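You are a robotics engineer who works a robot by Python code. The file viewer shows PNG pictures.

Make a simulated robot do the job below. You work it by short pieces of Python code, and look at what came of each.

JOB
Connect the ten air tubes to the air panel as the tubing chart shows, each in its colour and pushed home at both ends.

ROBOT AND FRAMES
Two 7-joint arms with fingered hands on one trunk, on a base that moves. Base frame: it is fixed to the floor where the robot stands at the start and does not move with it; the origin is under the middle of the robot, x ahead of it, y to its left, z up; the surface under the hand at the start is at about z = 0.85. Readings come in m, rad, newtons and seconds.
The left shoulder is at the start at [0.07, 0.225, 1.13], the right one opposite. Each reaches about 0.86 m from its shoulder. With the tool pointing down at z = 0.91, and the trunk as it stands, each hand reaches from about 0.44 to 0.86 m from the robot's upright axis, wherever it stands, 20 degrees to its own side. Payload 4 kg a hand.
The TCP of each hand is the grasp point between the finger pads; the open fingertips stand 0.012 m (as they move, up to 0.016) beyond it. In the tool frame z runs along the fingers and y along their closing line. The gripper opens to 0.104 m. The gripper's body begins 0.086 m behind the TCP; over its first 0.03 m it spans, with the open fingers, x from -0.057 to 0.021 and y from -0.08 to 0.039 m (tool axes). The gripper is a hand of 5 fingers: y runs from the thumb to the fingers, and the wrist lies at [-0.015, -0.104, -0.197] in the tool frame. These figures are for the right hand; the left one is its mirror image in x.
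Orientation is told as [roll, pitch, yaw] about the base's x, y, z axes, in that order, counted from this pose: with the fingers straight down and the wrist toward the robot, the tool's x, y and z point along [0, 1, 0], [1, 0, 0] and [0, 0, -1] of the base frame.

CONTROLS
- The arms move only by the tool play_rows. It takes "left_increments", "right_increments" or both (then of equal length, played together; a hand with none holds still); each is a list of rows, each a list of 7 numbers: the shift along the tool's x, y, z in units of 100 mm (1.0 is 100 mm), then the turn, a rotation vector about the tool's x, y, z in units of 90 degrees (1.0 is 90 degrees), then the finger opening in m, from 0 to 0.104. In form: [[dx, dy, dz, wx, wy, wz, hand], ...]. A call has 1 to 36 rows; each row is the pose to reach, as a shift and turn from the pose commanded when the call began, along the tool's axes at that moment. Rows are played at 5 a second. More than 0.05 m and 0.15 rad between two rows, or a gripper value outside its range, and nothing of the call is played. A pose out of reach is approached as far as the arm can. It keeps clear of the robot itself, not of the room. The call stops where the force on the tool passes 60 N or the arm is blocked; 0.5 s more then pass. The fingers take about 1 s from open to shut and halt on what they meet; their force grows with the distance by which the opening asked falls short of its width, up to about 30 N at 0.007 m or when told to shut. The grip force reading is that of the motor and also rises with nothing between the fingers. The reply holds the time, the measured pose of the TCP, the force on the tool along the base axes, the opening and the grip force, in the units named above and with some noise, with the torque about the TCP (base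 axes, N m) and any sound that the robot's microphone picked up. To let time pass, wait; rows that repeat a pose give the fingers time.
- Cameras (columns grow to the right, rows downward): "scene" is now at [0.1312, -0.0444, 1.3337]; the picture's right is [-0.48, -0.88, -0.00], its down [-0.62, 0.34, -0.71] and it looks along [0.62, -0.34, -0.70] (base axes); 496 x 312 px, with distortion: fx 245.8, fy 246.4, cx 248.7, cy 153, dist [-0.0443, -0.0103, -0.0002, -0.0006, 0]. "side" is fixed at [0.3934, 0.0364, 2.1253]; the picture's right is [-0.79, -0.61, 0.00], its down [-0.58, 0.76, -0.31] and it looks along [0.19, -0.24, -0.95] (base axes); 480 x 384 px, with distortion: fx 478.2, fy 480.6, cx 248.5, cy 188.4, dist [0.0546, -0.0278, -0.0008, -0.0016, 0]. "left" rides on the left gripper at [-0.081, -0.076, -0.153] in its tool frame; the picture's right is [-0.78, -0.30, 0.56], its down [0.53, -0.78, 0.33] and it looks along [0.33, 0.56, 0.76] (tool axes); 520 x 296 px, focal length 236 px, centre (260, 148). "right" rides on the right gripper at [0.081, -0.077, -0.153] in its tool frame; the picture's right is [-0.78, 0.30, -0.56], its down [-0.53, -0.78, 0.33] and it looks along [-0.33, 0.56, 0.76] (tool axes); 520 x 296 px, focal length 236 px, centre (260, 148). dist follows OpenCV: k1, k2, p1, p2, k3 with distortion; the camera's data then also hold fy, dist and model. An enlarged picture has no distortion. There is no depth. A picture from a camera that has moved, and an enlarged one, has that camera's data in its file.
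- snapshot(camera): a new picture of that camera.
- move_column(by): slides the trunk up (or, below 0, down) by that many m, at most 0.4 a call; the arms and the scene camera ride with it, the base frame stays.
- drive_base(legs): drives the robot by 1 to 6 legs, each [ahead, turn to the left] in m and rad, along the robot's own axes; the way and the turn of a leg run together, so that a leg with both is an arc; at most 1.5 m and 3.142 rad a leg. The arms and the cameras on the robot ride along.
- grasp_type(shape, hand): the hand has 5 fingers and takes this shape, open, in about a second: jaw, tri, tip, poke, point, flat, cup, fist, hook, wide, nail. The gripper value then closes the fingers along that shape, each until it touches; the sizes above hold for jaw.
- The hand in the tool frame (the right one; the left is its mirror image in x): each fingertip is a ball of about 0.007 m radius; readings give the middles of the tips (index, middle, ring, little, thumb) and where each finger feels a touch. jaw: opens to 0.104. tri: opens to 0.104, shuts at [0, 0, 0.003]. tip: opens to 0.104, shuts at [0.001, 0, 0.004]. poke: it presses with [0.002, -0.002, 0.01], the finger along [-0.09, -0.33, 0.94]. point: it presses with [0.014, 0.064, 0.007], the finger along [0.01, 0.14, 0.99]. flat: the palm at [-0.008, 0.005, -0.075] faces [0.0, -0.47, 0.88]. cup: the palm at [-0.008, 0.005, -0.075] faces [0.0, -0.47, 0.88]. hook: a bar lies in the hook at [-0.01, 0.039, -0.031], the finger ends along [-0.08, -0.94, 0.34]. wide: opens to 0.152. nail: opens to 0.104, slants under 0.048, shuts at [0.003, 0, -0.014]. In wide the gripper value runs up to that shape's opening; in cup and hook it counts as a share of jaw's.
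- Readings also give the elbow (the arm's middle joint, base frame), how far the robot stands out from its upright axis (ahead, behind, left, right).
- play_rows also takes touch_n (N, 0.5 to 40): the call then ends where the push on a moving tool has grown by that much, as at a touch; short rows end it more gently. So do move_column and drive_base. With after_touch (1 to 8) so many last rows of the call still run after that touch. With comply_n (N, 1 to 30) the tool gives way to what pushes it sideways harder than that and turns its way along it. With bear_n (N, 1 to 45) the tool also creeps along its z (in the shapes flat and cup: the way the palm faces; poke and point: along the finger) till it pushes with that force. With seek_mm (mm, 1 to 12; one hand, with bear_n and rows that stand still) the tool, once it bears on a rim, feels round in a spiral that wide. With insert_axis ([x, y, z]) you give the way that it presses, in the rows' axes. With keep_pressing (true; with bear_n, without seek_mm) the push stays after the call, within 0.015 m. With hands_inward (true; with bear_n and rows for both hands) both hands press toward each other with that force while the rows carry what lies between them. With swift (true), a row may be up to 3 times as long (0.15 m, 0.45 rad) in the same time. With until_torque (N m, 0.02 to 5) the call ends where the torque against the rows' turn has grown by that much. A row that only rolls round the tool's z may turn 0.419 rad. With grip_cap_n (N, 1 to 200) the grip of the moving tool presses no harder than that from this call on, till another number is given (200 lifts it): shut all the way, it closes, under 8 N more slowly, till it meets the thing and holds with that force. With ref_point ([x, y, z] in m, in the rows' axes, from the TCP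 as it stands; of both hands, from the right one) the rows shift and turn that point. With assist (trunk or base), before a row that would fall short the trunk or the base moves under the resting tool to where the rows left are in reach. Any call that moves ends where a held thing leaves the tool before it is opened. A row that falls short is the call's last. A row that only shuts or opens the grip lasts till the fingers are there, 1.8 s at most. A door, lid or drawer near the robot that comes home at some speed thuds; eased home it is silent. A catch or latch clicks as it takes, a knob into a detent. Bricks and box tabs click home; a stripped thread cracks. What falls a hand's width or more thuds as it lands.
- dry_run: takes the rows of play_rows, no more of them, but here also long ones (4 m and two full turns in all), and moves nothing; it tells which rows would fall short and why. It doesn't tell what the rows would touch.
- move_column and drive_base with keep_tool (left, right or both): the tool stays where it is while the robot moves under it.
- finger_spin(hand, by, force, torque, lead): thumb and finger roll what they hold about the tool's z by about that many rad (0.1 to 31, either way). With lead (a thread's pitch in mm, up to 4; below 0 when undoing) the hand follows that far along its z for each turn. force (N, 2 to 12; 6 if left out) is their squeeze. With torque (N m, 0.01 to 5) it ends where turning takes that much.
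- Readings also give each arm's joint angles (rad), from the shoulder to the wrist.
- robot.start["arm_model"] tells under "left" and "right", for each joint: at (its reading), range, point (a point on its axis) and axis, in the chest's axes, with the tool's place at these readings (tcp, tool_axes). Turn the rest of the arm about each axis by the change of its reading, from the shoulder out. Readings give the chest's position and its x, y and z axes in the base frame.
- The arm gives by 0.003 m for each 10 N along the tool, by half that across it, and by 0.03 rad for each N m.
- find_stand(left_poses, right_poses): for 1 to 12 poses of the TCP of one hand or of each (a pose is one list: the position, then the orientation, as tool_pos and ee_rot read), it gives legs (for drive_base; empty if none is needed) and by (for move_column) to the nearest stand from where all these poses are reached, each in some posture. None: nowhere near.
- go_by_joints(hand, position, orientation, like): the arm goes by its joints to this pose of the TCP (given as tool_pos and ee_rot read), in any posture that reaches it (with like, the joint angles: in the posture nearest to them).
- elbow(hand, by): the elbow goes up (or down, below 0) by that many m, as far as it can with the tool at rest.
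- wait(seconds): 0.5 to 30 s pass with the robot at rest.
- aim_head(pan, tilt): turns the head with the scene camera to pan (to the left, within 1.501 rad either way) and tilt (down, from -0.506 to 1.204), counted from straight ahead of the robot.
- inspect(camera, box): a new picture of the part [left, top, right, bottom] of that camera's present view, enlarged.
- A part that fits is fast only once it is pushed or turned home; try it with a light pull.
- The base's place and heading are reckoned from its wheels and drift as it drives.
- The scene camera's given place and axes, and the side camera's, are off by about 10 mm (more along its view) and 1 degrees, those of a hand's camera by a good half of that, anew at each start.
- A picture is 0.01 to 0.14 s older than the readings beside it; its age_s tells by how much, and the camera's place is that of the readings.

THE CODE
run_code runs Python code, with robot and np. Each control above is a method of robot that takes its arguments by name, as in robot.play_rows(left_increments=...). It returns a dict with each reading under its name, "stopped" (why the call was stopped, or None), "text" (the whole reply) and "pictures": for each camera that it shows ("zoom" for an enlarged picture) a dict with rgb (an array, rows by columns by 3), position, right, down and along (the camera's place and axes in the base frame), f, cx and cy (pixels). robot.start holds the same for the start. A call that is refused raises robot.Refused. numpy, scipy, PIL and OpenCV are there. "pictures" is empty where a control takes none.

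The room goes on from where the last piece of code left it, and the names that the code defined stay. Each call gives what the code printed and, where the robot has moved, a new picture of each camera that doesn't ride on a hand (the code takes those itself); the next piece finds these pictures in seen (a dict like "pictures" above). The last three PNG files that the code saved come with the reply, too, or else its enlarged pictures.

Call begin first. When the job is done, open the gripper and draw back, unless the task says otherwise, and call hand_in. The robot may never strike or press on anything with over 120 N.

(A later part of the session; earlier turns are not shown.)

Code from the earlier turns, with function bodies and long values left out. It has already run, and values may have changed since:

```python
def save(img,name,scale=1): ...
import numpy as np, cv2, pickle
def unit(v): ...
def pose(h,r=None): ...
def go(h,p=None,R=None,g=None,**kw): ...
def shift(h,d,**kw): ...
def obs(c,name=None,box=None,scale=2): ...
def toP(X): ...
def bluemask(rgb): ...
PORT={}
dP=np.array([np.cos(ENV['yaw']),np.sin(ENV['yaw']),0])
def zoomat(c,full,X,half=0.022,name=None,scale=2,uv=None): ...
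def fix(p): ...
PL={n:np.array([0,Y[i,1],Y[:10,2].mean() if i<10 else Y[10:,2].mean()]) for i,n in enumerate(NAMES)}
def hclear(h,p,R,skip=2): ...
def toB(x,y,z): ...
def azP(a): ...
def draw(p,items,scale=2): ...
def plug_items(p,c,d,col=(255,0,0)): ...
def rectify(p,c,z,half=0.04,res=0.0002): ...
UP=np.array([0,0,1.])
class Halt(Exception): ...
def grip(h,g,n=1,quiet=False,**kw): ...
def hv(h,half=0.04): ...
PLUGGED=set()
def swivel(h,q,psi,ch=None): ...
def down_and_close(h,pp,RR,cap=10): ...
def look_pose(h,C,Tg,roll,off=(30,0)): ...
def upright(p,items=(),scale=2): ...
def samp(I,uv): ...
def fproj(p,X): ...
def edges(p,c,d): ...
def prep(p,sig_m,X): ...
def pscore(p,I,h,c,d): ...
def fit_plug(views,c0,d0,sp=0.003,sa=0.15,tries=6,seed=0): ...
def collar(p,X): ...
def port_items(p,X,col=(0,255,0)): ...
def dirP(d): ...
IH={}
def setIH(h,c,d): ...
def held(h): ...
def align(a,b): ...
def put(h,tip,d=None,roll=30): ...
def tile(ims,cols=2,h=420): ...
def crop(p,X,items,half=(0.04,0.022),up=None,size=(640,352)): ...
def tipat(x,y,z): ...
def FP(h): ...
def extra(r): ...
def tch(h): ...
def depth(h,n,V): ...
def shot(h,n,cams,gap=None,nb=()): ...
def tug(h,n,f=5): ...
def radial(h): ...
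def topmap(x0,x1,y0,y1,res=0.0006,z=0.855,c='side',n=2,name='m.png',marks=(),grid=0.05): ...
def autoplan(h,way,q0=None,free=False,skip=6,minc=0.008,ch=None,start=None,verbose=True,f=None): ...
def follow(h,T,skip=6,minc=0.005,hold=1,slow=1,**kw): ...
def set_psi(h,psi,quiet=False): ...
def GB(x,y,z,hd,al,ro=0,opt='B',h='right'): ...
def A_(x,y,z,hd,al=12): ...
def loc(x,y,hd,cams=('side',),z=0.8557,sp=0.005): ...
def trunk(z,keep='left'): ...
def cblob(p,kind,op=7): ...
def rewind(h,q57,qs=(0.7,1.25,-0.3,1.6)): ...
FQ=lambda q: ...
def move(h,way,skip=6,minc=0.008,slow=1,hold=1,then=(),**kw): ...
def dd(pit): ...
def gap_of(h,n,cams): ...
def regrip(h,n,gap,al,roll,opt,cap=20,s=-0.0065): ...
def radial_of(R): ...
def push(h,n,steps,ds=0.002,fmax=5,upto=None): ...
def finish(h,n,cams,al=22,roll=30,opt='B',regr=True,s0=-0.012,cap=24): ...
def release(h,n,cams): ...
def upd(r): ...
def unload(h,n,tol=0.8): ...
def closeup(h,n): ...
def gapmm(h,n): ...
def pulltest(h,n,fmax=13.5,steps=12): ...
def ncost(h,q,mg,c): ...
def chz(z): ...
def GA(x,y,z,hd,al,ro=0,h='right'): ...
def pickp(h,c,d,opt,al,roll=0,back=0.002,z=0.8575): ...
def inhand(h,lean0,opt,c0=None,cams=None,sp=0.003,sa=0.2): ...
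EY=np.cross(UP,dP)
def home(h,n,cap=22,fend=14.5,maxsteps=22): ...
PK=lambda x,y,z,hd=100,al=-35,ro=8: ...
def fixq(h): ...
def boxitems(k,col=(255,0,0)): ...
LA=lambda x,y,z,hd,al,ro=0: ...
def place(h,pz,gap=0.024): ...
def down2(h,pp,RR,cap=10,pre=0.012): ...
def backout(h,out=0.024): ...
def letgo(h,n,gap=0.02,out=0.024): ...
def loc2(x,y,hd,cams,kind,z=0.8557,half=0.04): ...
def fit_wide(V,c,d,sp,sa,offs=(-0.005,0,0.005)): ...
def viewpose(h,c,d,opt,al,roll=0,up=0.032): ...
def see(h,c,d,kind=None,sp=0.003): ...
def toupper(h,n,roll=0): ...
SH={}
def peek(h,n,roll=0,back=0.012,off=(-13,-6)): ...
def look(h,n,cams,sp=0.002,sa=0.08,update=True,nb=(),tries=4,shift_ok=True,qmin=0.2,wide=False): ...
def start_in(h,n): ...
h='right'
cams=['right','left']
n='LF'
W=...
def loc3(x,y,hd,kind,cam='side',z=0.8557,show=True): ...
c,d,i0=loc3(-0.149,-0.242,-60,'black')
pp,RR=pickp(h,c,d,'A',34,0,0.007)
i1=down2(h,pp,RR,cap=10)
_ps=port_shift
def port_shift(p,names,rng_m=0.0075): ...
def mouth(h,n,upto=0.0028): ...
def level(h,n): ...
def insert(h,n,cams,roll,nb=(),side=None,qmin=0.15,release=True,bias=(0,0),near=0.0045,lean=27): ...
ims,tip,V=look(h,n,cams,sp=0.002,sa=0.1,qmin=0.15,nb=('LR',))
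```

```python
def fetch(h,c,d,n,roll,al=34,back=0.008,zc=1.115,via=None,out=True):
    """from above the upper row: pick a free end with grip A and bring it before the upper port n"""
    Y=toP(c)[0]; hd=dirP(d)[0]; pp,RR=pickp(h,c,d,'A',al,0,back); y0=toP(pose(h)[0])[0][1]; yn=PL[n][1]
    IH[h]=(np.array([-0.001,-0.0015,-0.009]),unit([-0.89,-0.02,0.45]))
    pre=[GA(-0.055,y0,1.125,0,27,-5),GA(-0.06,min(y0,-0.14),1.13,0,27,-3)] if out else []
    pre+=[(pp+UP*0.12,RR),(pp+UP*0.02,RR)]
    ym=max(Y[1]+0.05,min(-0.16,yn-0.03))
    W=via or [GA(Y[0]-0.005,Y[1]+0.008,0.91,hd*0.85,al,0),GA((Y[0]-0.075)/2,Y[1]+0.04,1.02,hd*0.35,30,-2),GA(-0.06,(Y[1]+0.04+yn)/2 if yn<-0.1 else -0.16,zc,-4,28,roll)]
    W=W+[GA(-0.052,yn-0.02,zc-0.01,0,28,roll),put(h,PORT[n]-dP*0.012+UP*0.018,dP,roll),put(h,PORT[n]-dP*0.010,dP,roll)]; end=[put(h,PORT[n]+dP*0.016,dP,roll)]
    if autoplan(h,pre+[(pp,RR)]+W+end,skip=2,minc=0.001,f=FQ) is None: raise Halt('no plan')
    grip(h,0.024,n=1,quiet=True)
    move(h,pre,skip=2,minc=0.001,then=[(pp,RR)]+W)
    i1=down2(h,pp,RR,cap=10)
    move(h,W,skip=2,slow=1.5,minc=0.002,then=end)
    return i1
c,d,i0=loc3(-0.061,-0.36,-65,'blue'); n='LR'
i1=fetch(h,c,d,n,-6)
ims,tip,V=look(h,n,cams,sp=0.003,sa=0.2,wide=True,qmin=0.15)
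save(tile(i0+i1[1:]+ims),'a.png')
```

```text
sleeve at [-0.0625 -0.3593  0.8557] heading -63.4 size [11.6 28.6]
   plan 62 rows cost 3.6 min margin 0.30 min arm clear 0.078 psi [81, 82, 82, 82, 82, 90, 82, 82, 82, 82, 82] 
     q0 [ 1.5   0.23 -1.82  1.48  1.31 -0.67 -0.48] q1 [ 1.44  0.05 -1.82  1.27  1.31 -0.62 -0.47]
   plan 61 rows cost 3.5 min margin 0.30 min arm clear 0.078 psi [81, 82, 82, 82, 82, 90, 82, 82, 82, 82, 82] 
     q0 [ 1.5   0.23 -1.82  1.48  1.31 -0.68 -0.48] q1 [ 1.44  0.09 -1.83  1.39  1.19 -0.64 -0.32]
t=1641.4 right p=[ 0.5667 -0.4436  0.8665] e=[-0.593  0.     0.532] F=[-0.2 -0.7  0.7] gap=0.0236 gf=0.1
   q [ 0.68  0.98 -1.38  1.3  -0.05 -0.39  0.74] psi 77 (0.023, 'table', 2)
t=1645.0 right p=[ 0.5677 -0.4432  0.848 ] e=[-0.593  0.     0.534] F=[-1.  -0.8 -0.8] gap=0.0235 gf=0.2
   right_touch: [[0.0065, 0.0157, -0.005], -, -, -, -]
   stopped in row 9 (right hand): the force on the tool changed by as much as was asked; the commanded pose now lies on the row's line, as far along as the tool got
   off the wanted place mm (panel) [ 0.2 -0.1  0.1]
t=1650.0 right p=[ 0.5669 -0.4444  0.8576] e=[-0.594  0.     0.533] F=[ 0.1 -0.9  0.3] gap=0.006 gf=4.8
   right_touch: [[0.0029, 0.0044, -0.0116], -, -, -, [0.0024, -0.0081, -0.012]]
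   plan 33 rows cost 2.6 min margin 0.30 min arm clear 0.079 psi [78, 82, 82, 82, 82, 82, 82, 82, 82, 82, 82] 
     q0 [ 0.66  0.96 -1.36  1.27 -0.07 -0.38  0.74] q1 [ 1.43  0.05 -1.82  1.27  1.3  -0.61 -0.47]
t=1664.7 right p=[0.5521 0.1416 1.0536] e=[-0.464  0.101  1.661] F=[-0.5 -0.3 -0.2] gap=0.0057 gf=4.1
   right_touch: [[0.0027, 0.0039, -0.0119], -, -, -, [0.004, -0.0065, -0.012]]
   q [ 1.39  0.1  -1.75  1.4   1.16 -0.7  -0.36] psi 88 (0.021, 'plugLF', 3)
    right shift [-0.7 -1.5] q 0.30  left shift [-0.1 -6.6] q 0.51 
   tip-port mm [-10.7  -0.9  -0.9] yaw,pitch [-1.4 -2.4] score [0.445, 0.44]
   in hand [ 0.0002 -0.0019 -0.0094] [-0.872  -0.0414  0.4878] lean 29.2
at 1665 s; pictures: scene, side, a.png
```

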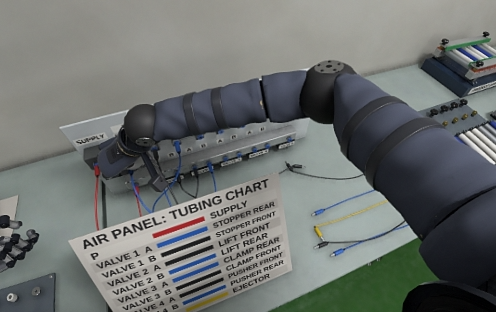

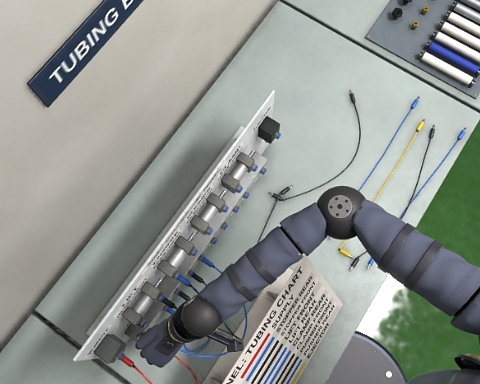

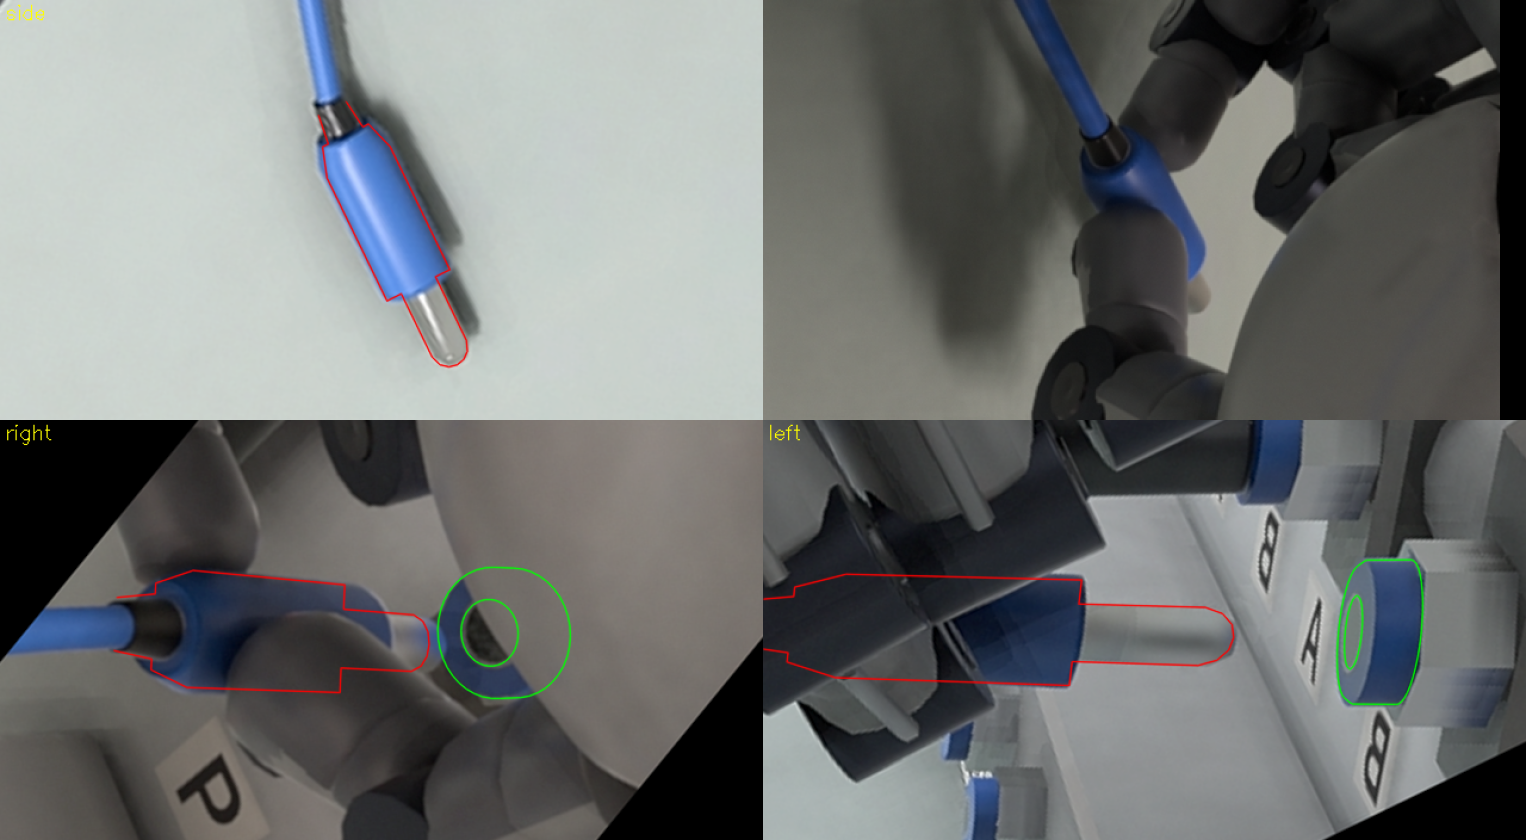

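```python
insert(h,n,cams,-6)
```

```text
right shift [ 0.2 -2.6] q 0.30  left shift [-0.  -6.7] q 0.49 
   tip-port mm [-5.1 -0.9 -0.4] yaw,pitch [-0.7 -0.1] score [0.485, 0.485]
   in hand [-0.0009 -0.0022 -0.0102] [-0.8703 -0.0463  0.4903] lean 29.4
   mouth 0.2:-0.0 | 0.2:-0.0 | 3.7:-0.2
   level by mm [-0.  -0.4 -0. ]
   push (mm:N) 4.9:0.8 | 5.8:2.4 | 7.7:3.9 | 10.1:2.7 | 9.3:4.6  F [-4.6 -0.4 -0.6] gf 12.8 gap 0.0057
   stem showing 6.0
   ** 1679.7 heard: snap
   home (mm:N) 11.3:7.4 | 11.8:8.8 | 12.3:10.8 | 15.9:9.9* | 17.9:9.5* | 18.0:11.8* | 18.4:14.2* | 17.5:16.3*  F [-16.3  -2.1  -0.2] gf 21.9 gap 0.0046
   unloaded [-0.4  1.2  0.4]
t=1690.7 right p=[0.5641 0.1448 1.0782] e=[-0.505  0.108  1.674] F=[-0.5  0.6  0.5] gap=0.0205 gf=0.0
   q [ 1.424  0.094 -1.733  1.391  1.171 -0.705 -0.396] psi 87 (0.03, 'plugLR', 2)
   SNAP ['1A', '1B', '2A', '2B', 'LF', 'LR', 'P', 'SR', 'SUP']
at 1691 s; pictures: scene, side, a.png
```

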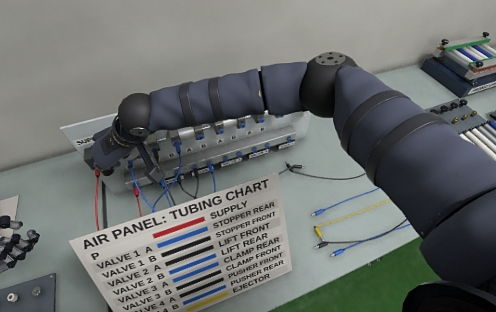

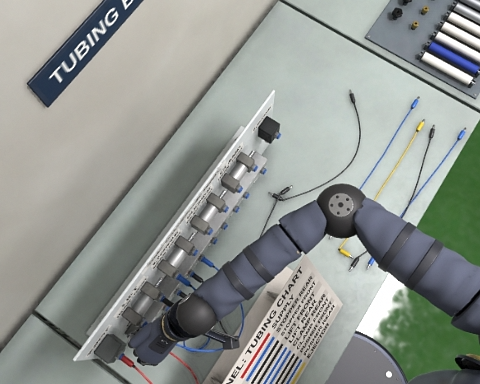

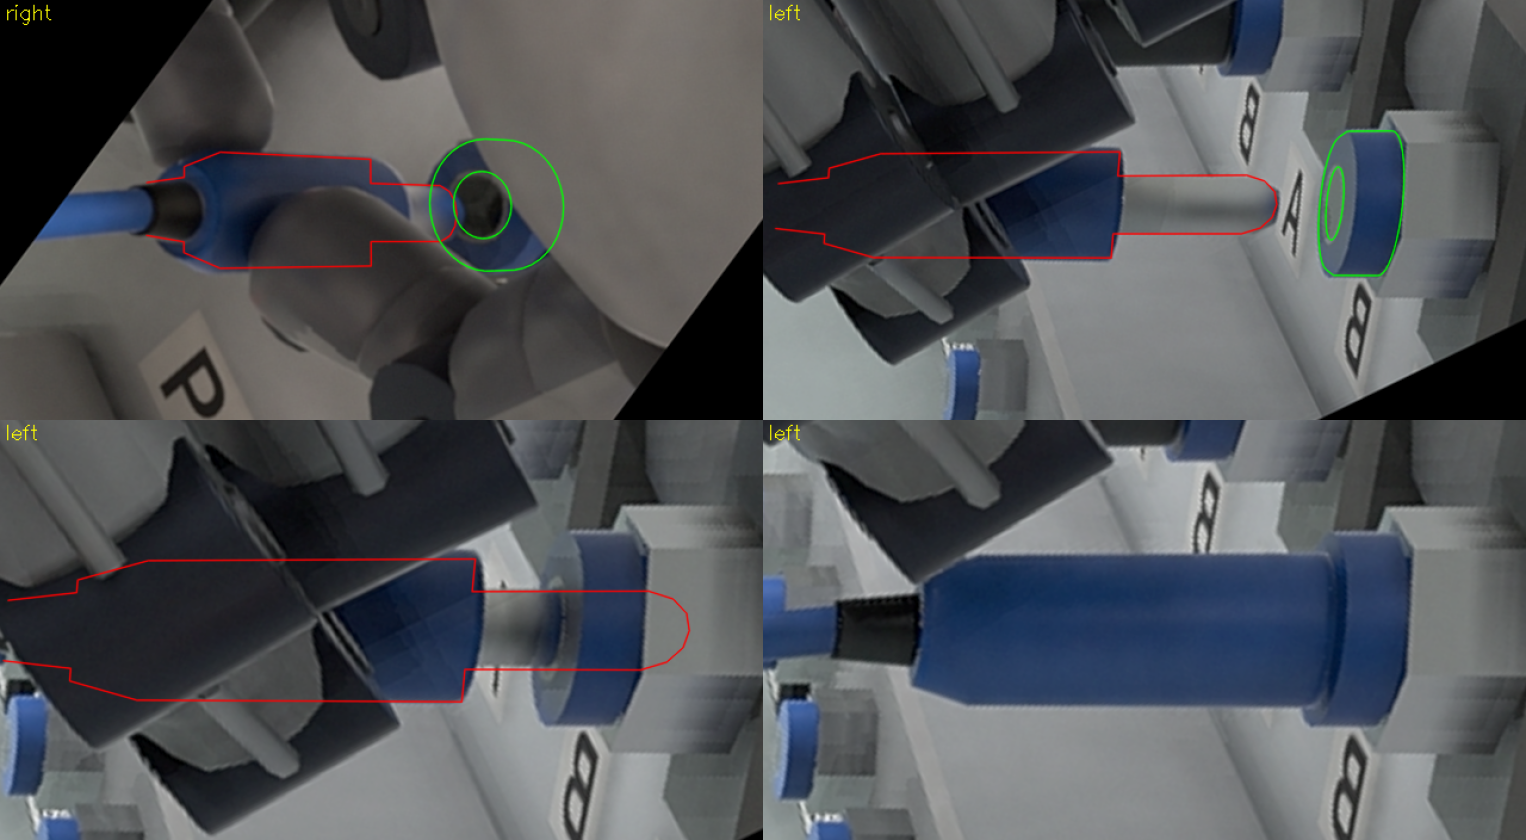

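```python
move(h,[GA(-0.055,0.21,1.13,0,27,-5),GA(-0.06,-0.14,1.15,0,27,-3),GA(-0.08,-0.36,1.15,-60,25,0),GA(-0.10,-0.48,1.12,-110,25,0)],skip=2,minc=0.003)
topmap(-0.25,0.06,-0.45,0.35,res=0.0005,c='side',n=2,name='m.png')
s=fix(obs('side')); save(tile([crop(fix(zoomat('side',s,toB(-0.065,-0.26,0.856),0.05)),toB(-0.065,-0.26,0.856),[],half=(0.07,0.05),size=(840,600))],h=600),'a.png')
```

```text
plan 33 rows cost 2.8 min margin 0.30 min arm clear 0.082 psi [87, 82, 82, 82, 82, 82, 82, 82, 82, 82, 82] 
     q0 [ 1.42  0.09 -1.73  1.39  1.17 -0.7  -0.4 ] q1 [ 1.37  1.36 -1.6   1.63  0.75 -1.07  0.7 ]
t=1699.2 right p=[ 0.5334 -0.5728  1.1072] e=[-0.43   0.008 -0.281] F=[-0.4 -0.5  1. ] gap=0.0205 gf=0.1
   q [ 1.26  1.35 -1.5   1.62  0.74 -1.06  0.7 ] psi 83 (0.138, 'plate', 7)
at 1699 s; pictures: scene, side, m.png, a.png
```

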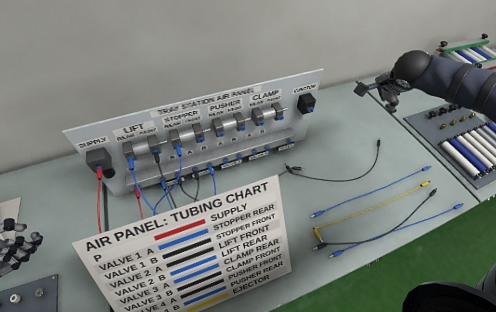

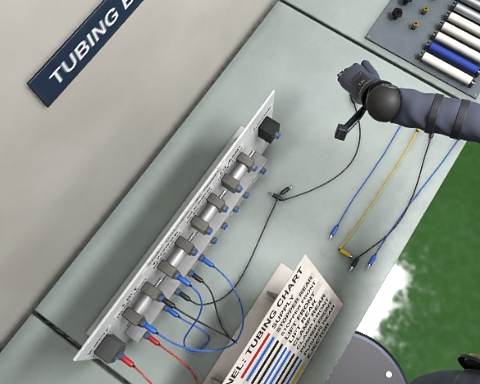

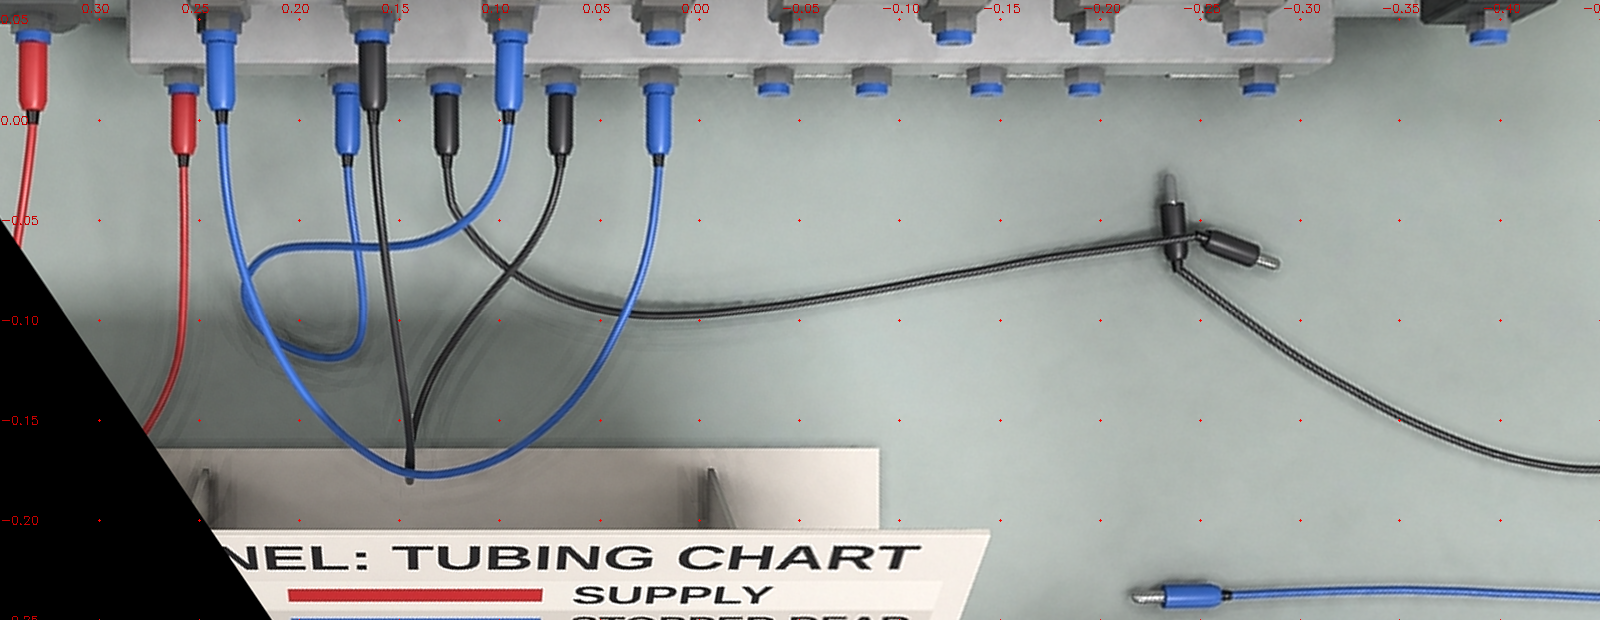

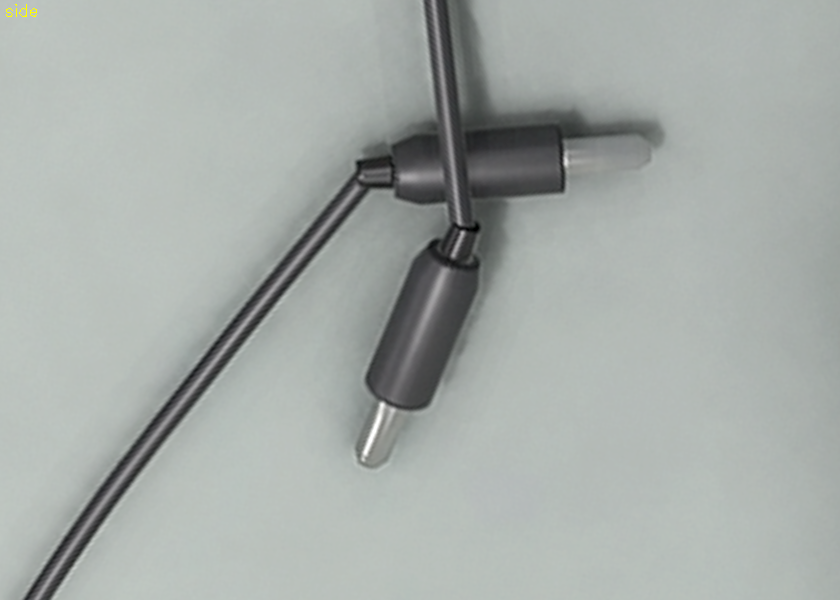

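```python
c=toB(-0.0643,-0.2645,0.858); d=azP(-113); n='SF'
pp,RR=pickp(h,c,d,'A',29,-3,0.007); print(RR[:,1],hclear(h,pp,RR,2))
IH[h]=(np.array([-0.001,-0.0015,-0.009]),unit([-0.88,-0.02,0.47]))
W=[GA(-0.07,-0.255,0.91,-100,30,0),GA(-0.085,-0.22,1.0,-50,30,-2),GA(-0.065,-0.13,1.09,-10,28,0),GA(-0.052,0.0,1.10,0,28,0),put(h,PORT[n]-dP*0.012+UP*0.018-EY*0.005,dP,0),put(h,PORT[n]-dP*0.010,dP,0)]; end=[put(h,PORT[n]+dP*0.016,dP,0)]
grip(h,0.019,n=2,quiet=True)
move(h,[(pp+UP*0.12,RR),(pp+UP*0.02,RR)],skip=2,minc=0.001,then=[(pp,RR)]+W+end)
i1=down2(h,pp,RR,cap=10)
save(tile(i1),'a.png')
```

```text
[ 0.9438 -0.3265 -0.0523] (0.001, 'table', 2)
   plan 42 rows cost 1.7 min margin 0.30 min arm clear 0.055 psi [83, 82, 82, 82, 82, 82, 82, 82, 82, 82, 82] 
     q0 [ 1.26  1.35 -1.5   1.62  0.73 -1.06  0.7 ] q1 [ 1.38  0.59 -1.79  1.57  1.54 -0.47 -0.9 ]
t=1703.6 right p=[ 0.5569 -0.3502  0.8665] e=[-0.504  0.052 -0.329] F=[-1.2  0.   0.5] gap=0.0198 gf=0.0
   q [ 0.93  0.62 -1.64  1.23  0.37 -1.23  1.27] psi 85 (0.006, 'lports', 6)
t=1707.2 right p=[ 0.5581 -0.3496  0.8479] e=[-0.507  0.052 -0.335] F=[ 0.  -0.1  1.4] gap=0.0197 gf=0.1
   right_touch: [[0.0062, 0.0128, -0.0073], -, -, -, -]
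   stopped in row 9 (right hand): the force on the tool changed by as much as was asked; the commanded pose now lies on the row's line, as far along as the tool got
   off the wanted place mm (panel) [1.6 0.4 1. ]
t=1713.0 right p=[ 0.5569 -0.3497  0.8603] e=[-0.508  0.055 -0.335] F=[ 1.1  0.3 -0.3] gap=0.0054 gf=4.5
   right_touch: [[0.0036, 0.0041, -0.013], -, -, -, [0.003, -0.0075, -0.0145]]
at 1713 s; pictures: scene, side, a.png
```

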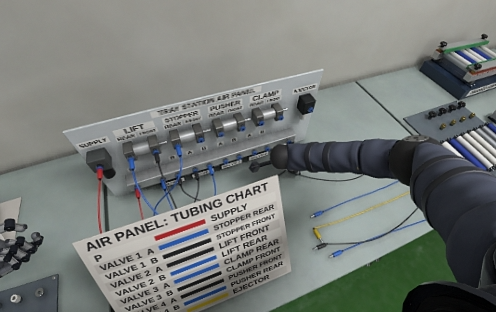

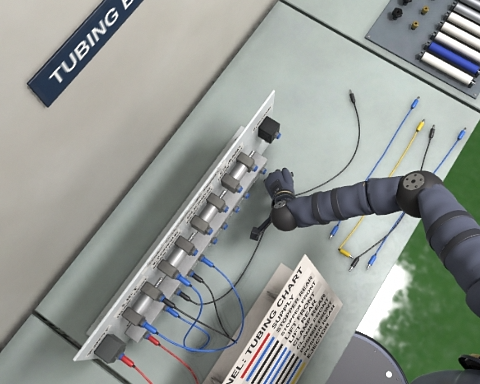

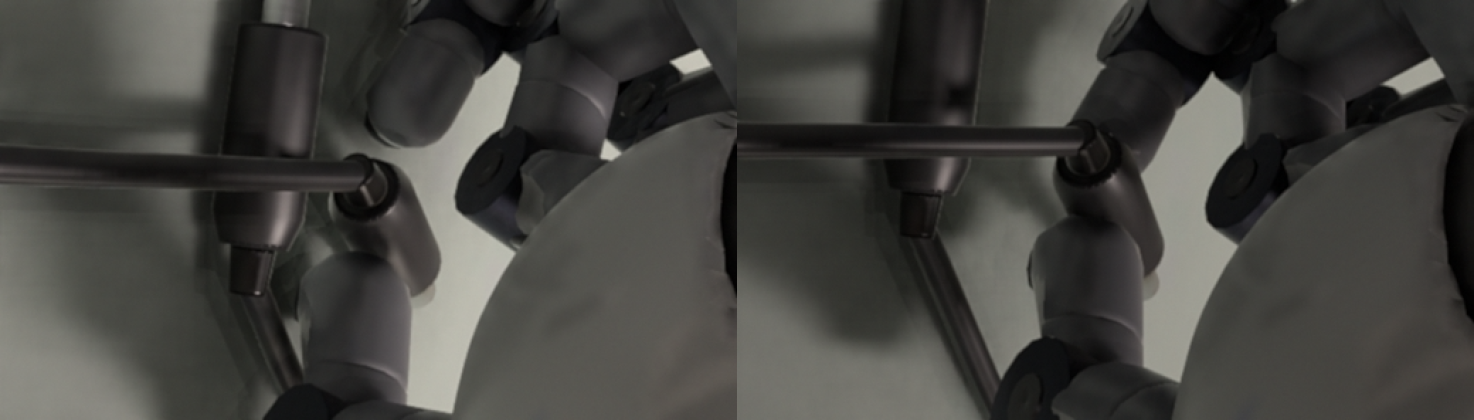

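```python
IH[h]=(np.array([-0.001,-0.0015,-0.009]),unit([-0.85,-0.02,0.52]))
W=W[:4]+[put(h,PORT[n]-dP*0.012+UP*0.018-EY*0.005,dP,0),put(h,PORT[n]-dP*0.011,dP,0)]
move(h,W,skip=2,slow=1.5,minc=0.002,then=end)
ims,tip,V=look(h,n,cams,sp=0.003,sa=0.25,wide=True,qmin=0.15,nb=('PR',))
save(tile(ims+[fix(obs('right'))['rgb']]),'a.png')
```

```text
plan 28 rows cost 1.5 min margin 0.30 min arm clear 0.055 psi [85, 82, 82, 82, 82, 82, 82, 82, 82, 82, 82, 82, 82, 82] 
     q0 [ 0.91  0.61 -1.63  1.2   0.36 -1.22  1.27] q1 [ 1.38  0.59 -1.79  1.55  1.55 -0.46 -0.92]
t=1724.5 right p=[ 0.563  -0.0428  1.0539] e=[-0.551 -0.001  1.66 ] F=[ 0.6 -0.9 -0.4] gap=0.0056 gf=4.7
   right_touch: [[0.005, 0.0034, -0.0133], -, -, -, [0.003, -0.0065, -0.0149]]
   q [ 1.34  0.65 -1.78  1.71  1.23 -0.44 -0.66] psi 84 (0.013, 'chart', 22)
    right shift [ 0.7 -2.9] q 0.35  left shift [-0.9 -4.8] q 0.53 
   tip-port mm [-16.3  -2.   -0.2] yaw,pitch [-1.9 -9. ] score [0.473, 0.437]
   in hand [ 0.0004 -0.0035 -0.0145] [-0.7587 -0.0531  0.6493] lean 40.5
at 1725 s; pictures: scene, side, a.png
```

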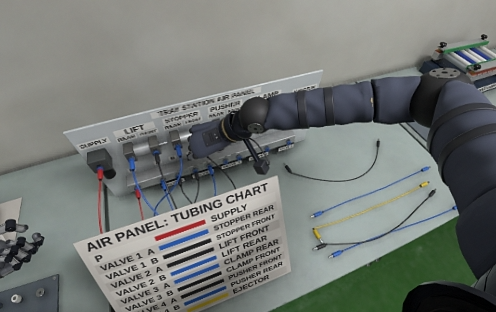

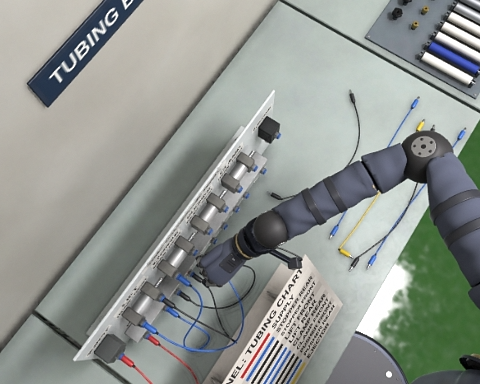

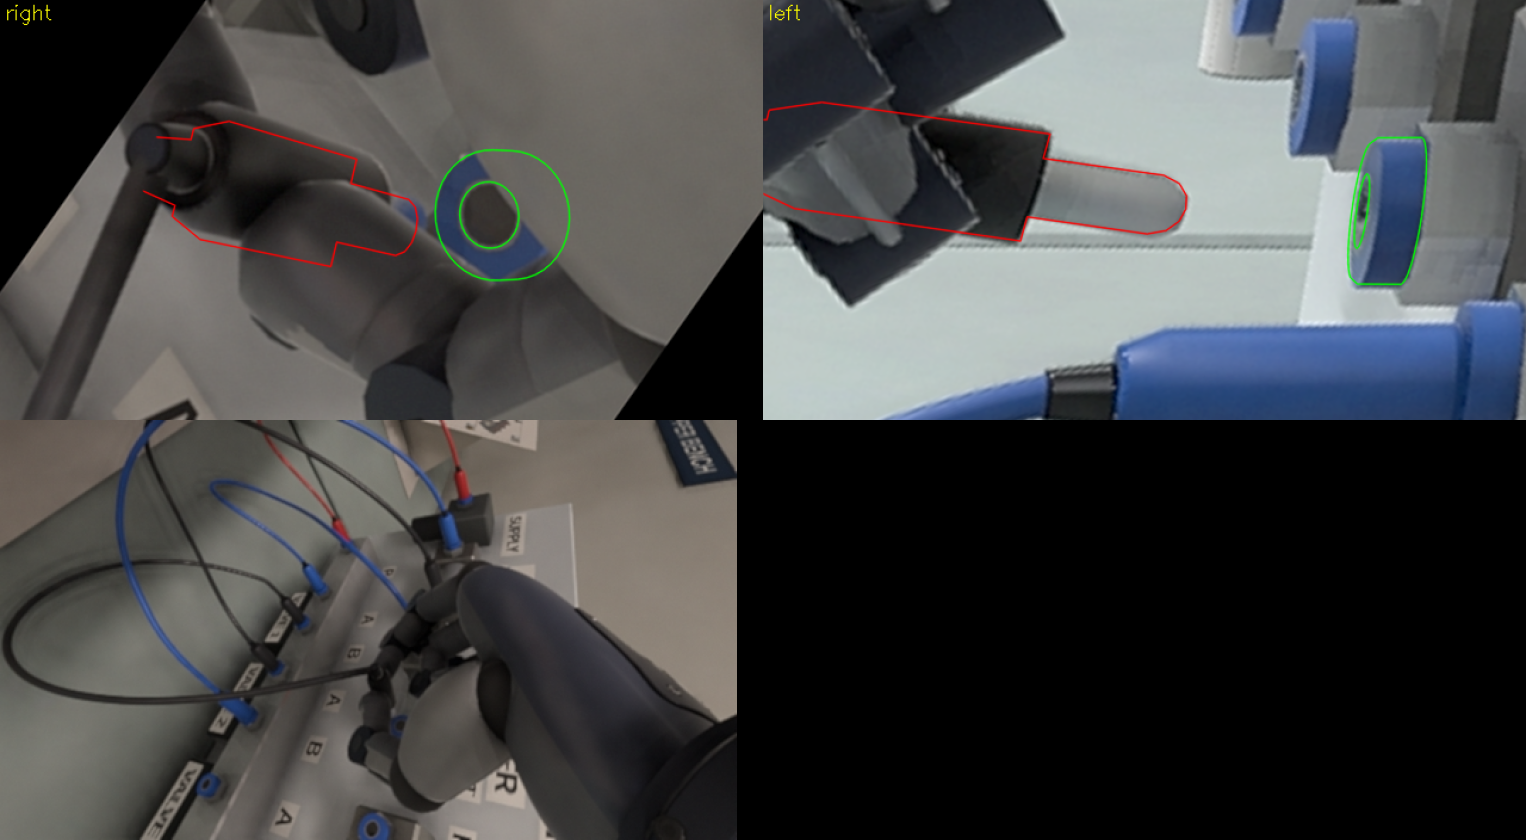

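```python
Wb=[GA(-0.06,0.0,1.09,0,30,0),GA(-0.07,-0.13,1.06,-25,30,0),GA(-0.085,-0.22,0.97,-70,32,0),GA(-0.09,-0.275,0.89,-90,36,0)]
move(h,Wb,skip=2,slow=1.5,minc=0.002)
s=fix(obs('side')); c,d=held(h)
i0=draw(hv(h,0.05),[],1); i1=zoomat('left',fix(obs('left')),c+EY*0.03,0.06)['rgb']; i2=zoomat('scene',fix(obs('scene')),c+EY*0.03,0.06)['rgb']
save(tile([i0,i1,i2,fix(obs('right'))['rgb']]),'a.png')
```

```text
plan 20 rows cost 0.9 min margin 0.30 min arm clear 0.065 psi [84, 82, 82, 82, 82, 82, 82, 82, 82, 82] 
     q0 [ 1.34  0.65 -1.78  1.71  1.23 -0.44 -0.66] q1 [ 0.82  0.82 -1.62  1.49  0.03 -1.11  1.11]
t=1731.8 right p=[ 0.5338 -0.3688  0.8806] e=[-0.633 -0.002  0.071] F=[-0.4  0.8 -0.1] gap=0.0052 gf=4.1
   right_touch: [[0.0039, 0.0034, -0.0128], -, -, -, [0.003, -0.0067, -0.0158]]
   q [ 0.68  0.81 -1.4   1.5  -0.03 -1.13  1.  ] psi 91 (0.036, 'table', 2)
at 1732 s; pictures: scene, side, a.png
```

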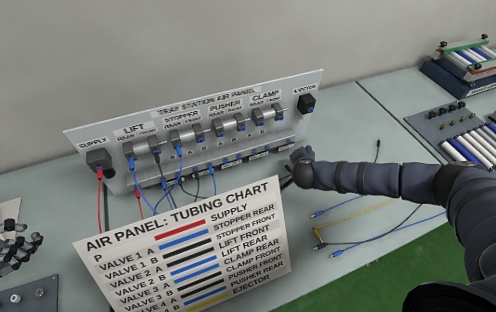

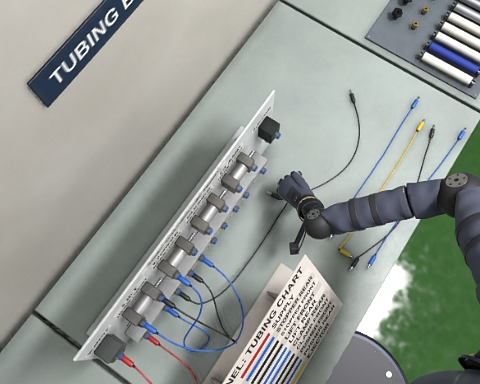

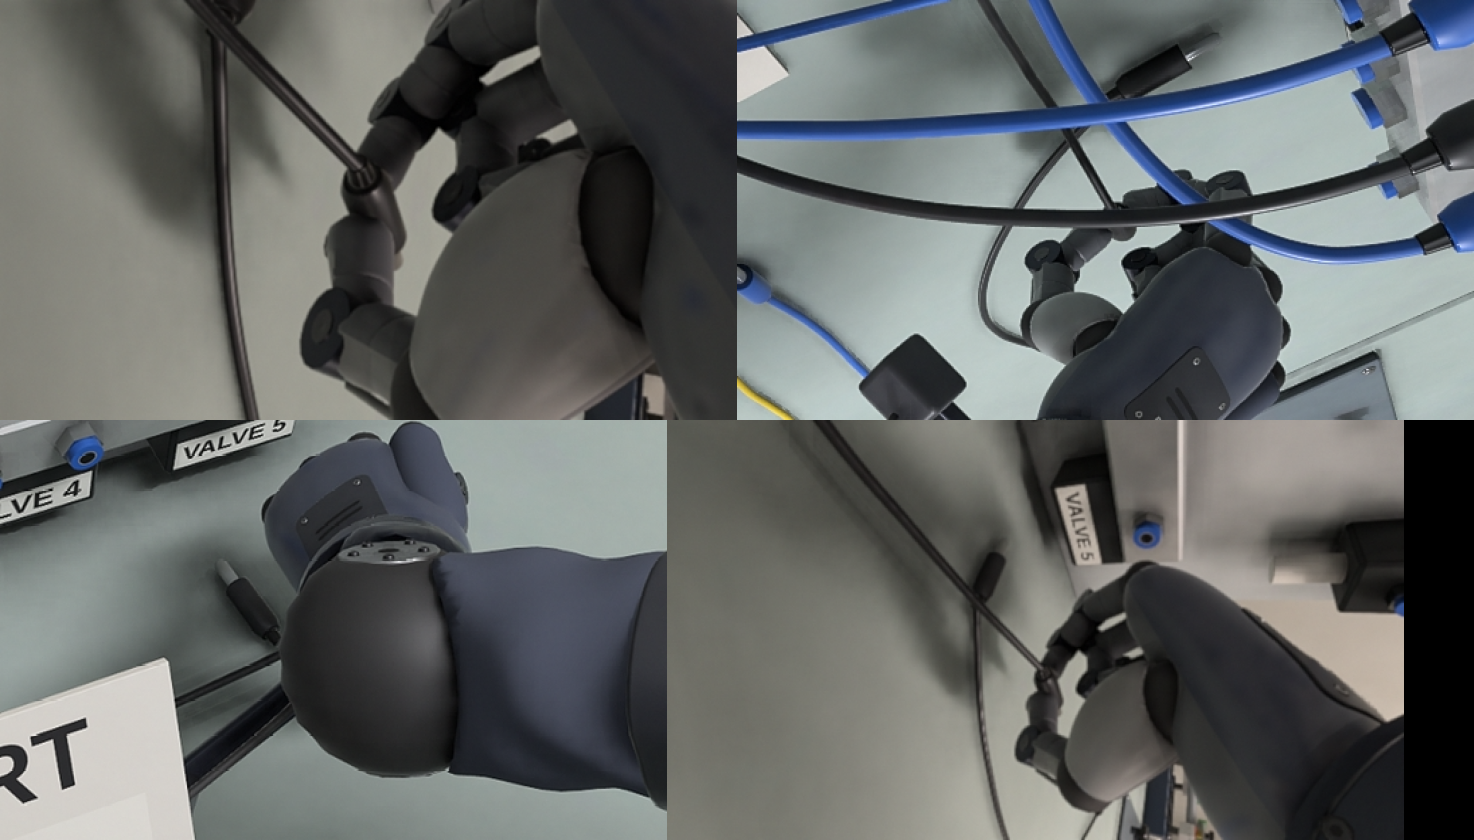

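```python
ims=[]
for w in (GA(-0.09,-0.28,0.895,-90,52,0),GA(-0.09,-0.28,0.895,-78,52,0),GA(-0.09,-0.26,0.90,-55,40,0),GA(-0.085,-0.22,0.97,-70,32,0)):
    move(h,[w],skip=2,slow=2,minc=0.002); ims.append(draw(hv(h,0.045),[],1))
save(tile(ims),'a.png')
```

```text
plan 4 rows cost 0.8 min margin 0.30 min arm clear 0.040 psi [91, 90, 90, 90] 
     q0 [ 0.68  0.81 -1.4   1.5  -0.03 -1.13  1.  ] q1 [ 0.73  0.71 -1.53  1.42 -0.16 -1.34  0.97]
t=1733.3 right p=[ 0.5349 -0.3772  0.8884] e=[-0.901  0.008  0.062] F=[-1.7 -0.6  0.1] gap=0.0052 gf=5.1
   right_touch: [[0.0035, 0.004, -0.0131], -, -, -, [0.0033, -0.0066, -0.015]]
   q [ 0.69  0.71 -1.46  1.43 -0.17 -1.34  0.93] psi 93 (0.036, 'lports', 4)
   plan 3 rows cost 0.8 min margin 0.30 min arm clear 0.039 psi [93, 90, 90] 
     q0 [ 0.69  0.71 -1.46  1.43 -0.17 -1.34  0.93] q1 [ 0.63  0.8  -1.43  1.5  -0.31 -1.16  0.88]
t=1734.5 right p=[ 0.5358 -0.3776  0.8903] e=[-0.908  0.     0.277] F=[-0.1  0.8 -2. ] gap=0.0052 gf=4.4
   right_touch: [[0.0041, 0.0039, -0.0126], -, -, -, [0.003, -0.0071, -0.0153]]
   q [ 0.68  0.8  -1.51  1.51 -0.28 -1.18  0.91] psi 87 (0.041, 'lports', 4)
   plan 6 rows cost 0.4 min margin 0.30 min arm clear 0.055 psi [87, 82, 82, 82, 82, 82] 
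     q0 [ 0.68  0.8  -1.51  1.51 -0.28 -1.18  0.91] q1 [ 0.61  0.98 -1.39  1.59 -0.26 -0.62  0.75]
t=1736.8 right p=[ 0.5393 -0.3509  0.8908] e=[-0.697 -0.002  0.682] F=[ 1.6  0.  -0.5] gap=0.0052 gf=4.0
   right_touch: [[0.0042, 0.0048, -0.0134], -, -, -, [0.0029, -0.0064, -0.0146]]
   q [ 0.74  0.98 -1.56  1.59 -0.28 -0.65  0.86] psi 77 (0.046, 'table', 2)
   plan 4 rows cost 0.3 min margin 0.30 min arm clear 0.071 psi [77, 82, 82, 82] 
     q0 [ 0.74  0.98 -1.56  1.59 -0.28 -0.65  0.86] q1 [ 0.97  0.98 -1.65  1.81  0.11 -0.97  0.87]
t=1738.4 right p=[ 0.5391 -0.3147  0.9608] e=[-0.565 -0.003  0.417] F=[ 0.2  0.3 -0.6] gap=0.0052 gf=4.1
   right_touch: [[0.0036, 0.0042, -0.0134], -, -, -, [0.0032, -0.0074, -0.0152]]
   q [ 0.87  0.98 -1.52  1.81  0.1  -0.98  0.8 ] psi 87 (0.01, 'chart', 22)
at 1738 s; pictures: scene, side, a.png
```

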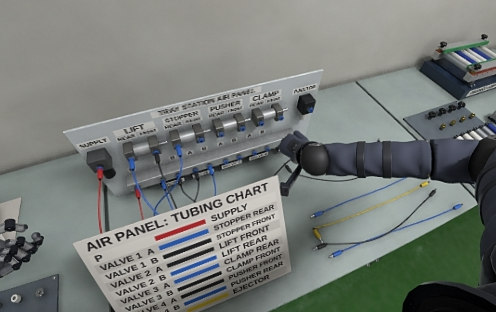

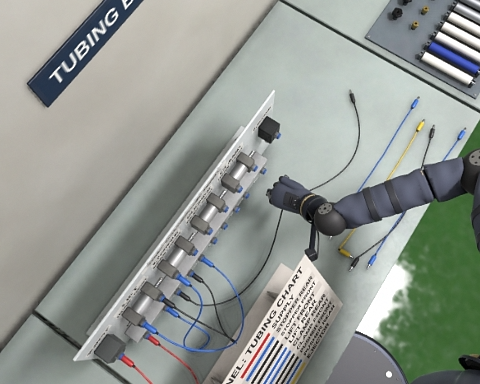

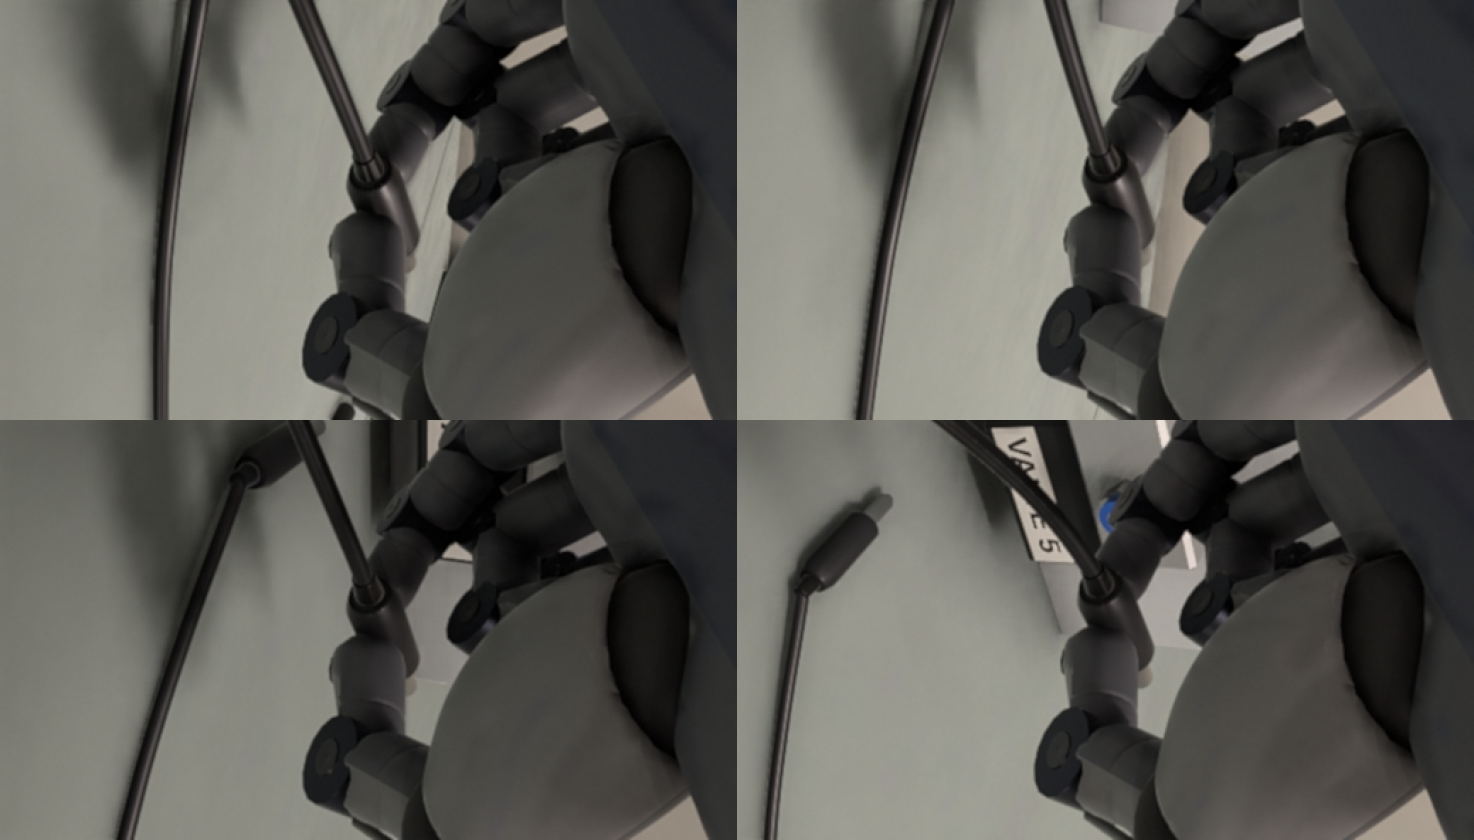

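```python
W=[GA(-0.075,-0.19,1.02,-40,30,0),GA(-0.065,-0.12,1.09,-10,28,0),GA(-0.052,0.0,1.10,0,28,0),GA(-0.048,0.033,1.08,0,30,-3),GA(-0.047,0.036,1.066,0,30,-3)]
move(h,W,skip=2,slow=1.5,minc=0.002)
IH[h]=(IH[h][0],unit([-0.82,-0.04,0.57]))
ims,tip,V=look(h,n,cams,sp=0.003,sa=0.25,wide=True,qmin=0.15,nb=('PR',))
save(tile(ims+[fix(obs('right'))['rgb']]),'a.png')
```

```text
plan 19 rows cost 1.2 min margin 0.30 min arm clear 0.072 psi [86, 82, 82, 82, 82, 82, 82, 82, 82, 82, 82, 82, 82, 82, 82, 82, 82, 82, 82] 
     q0 [ 0.87  0.98 -1.52  1.81  0.1  -0.98  0.8 ] q1 [ 1.39  0.63 -1.81  1.71  1.2  -0.5  -0.58]
t=1746.8 right p=[ 0.5632 -0.0441  1.057 ] e=[-0.519  0.054  1.636] F=[-1.   0.   0.1] gap=0.0052 gf=4.5
   right_touch: [[0.0046, 0.0041, -0.0128], -, -, -, [0.0023, -0.0063, -0.0144]]
   q [ 1.41  0.62 -1.84  1.71  1.21 -0.48 -0.56] psi 81 (0.024, 'plugSR', 2)
    right shift [-0.3 -4.3] q 0.36  left shift [-0.9 -4.8] q 0.53 
   tip-port mm [-15.6  -1.9   3.9] yaw,pitch [-1.7 -8.1] score [0.53, 0.509]
   in hand [ 0.0001 -0.003  -0.0146] [-0.789  -0.019   0.6141] lean 37.9
at 1747 s; pictures: scene, side, a.png
```

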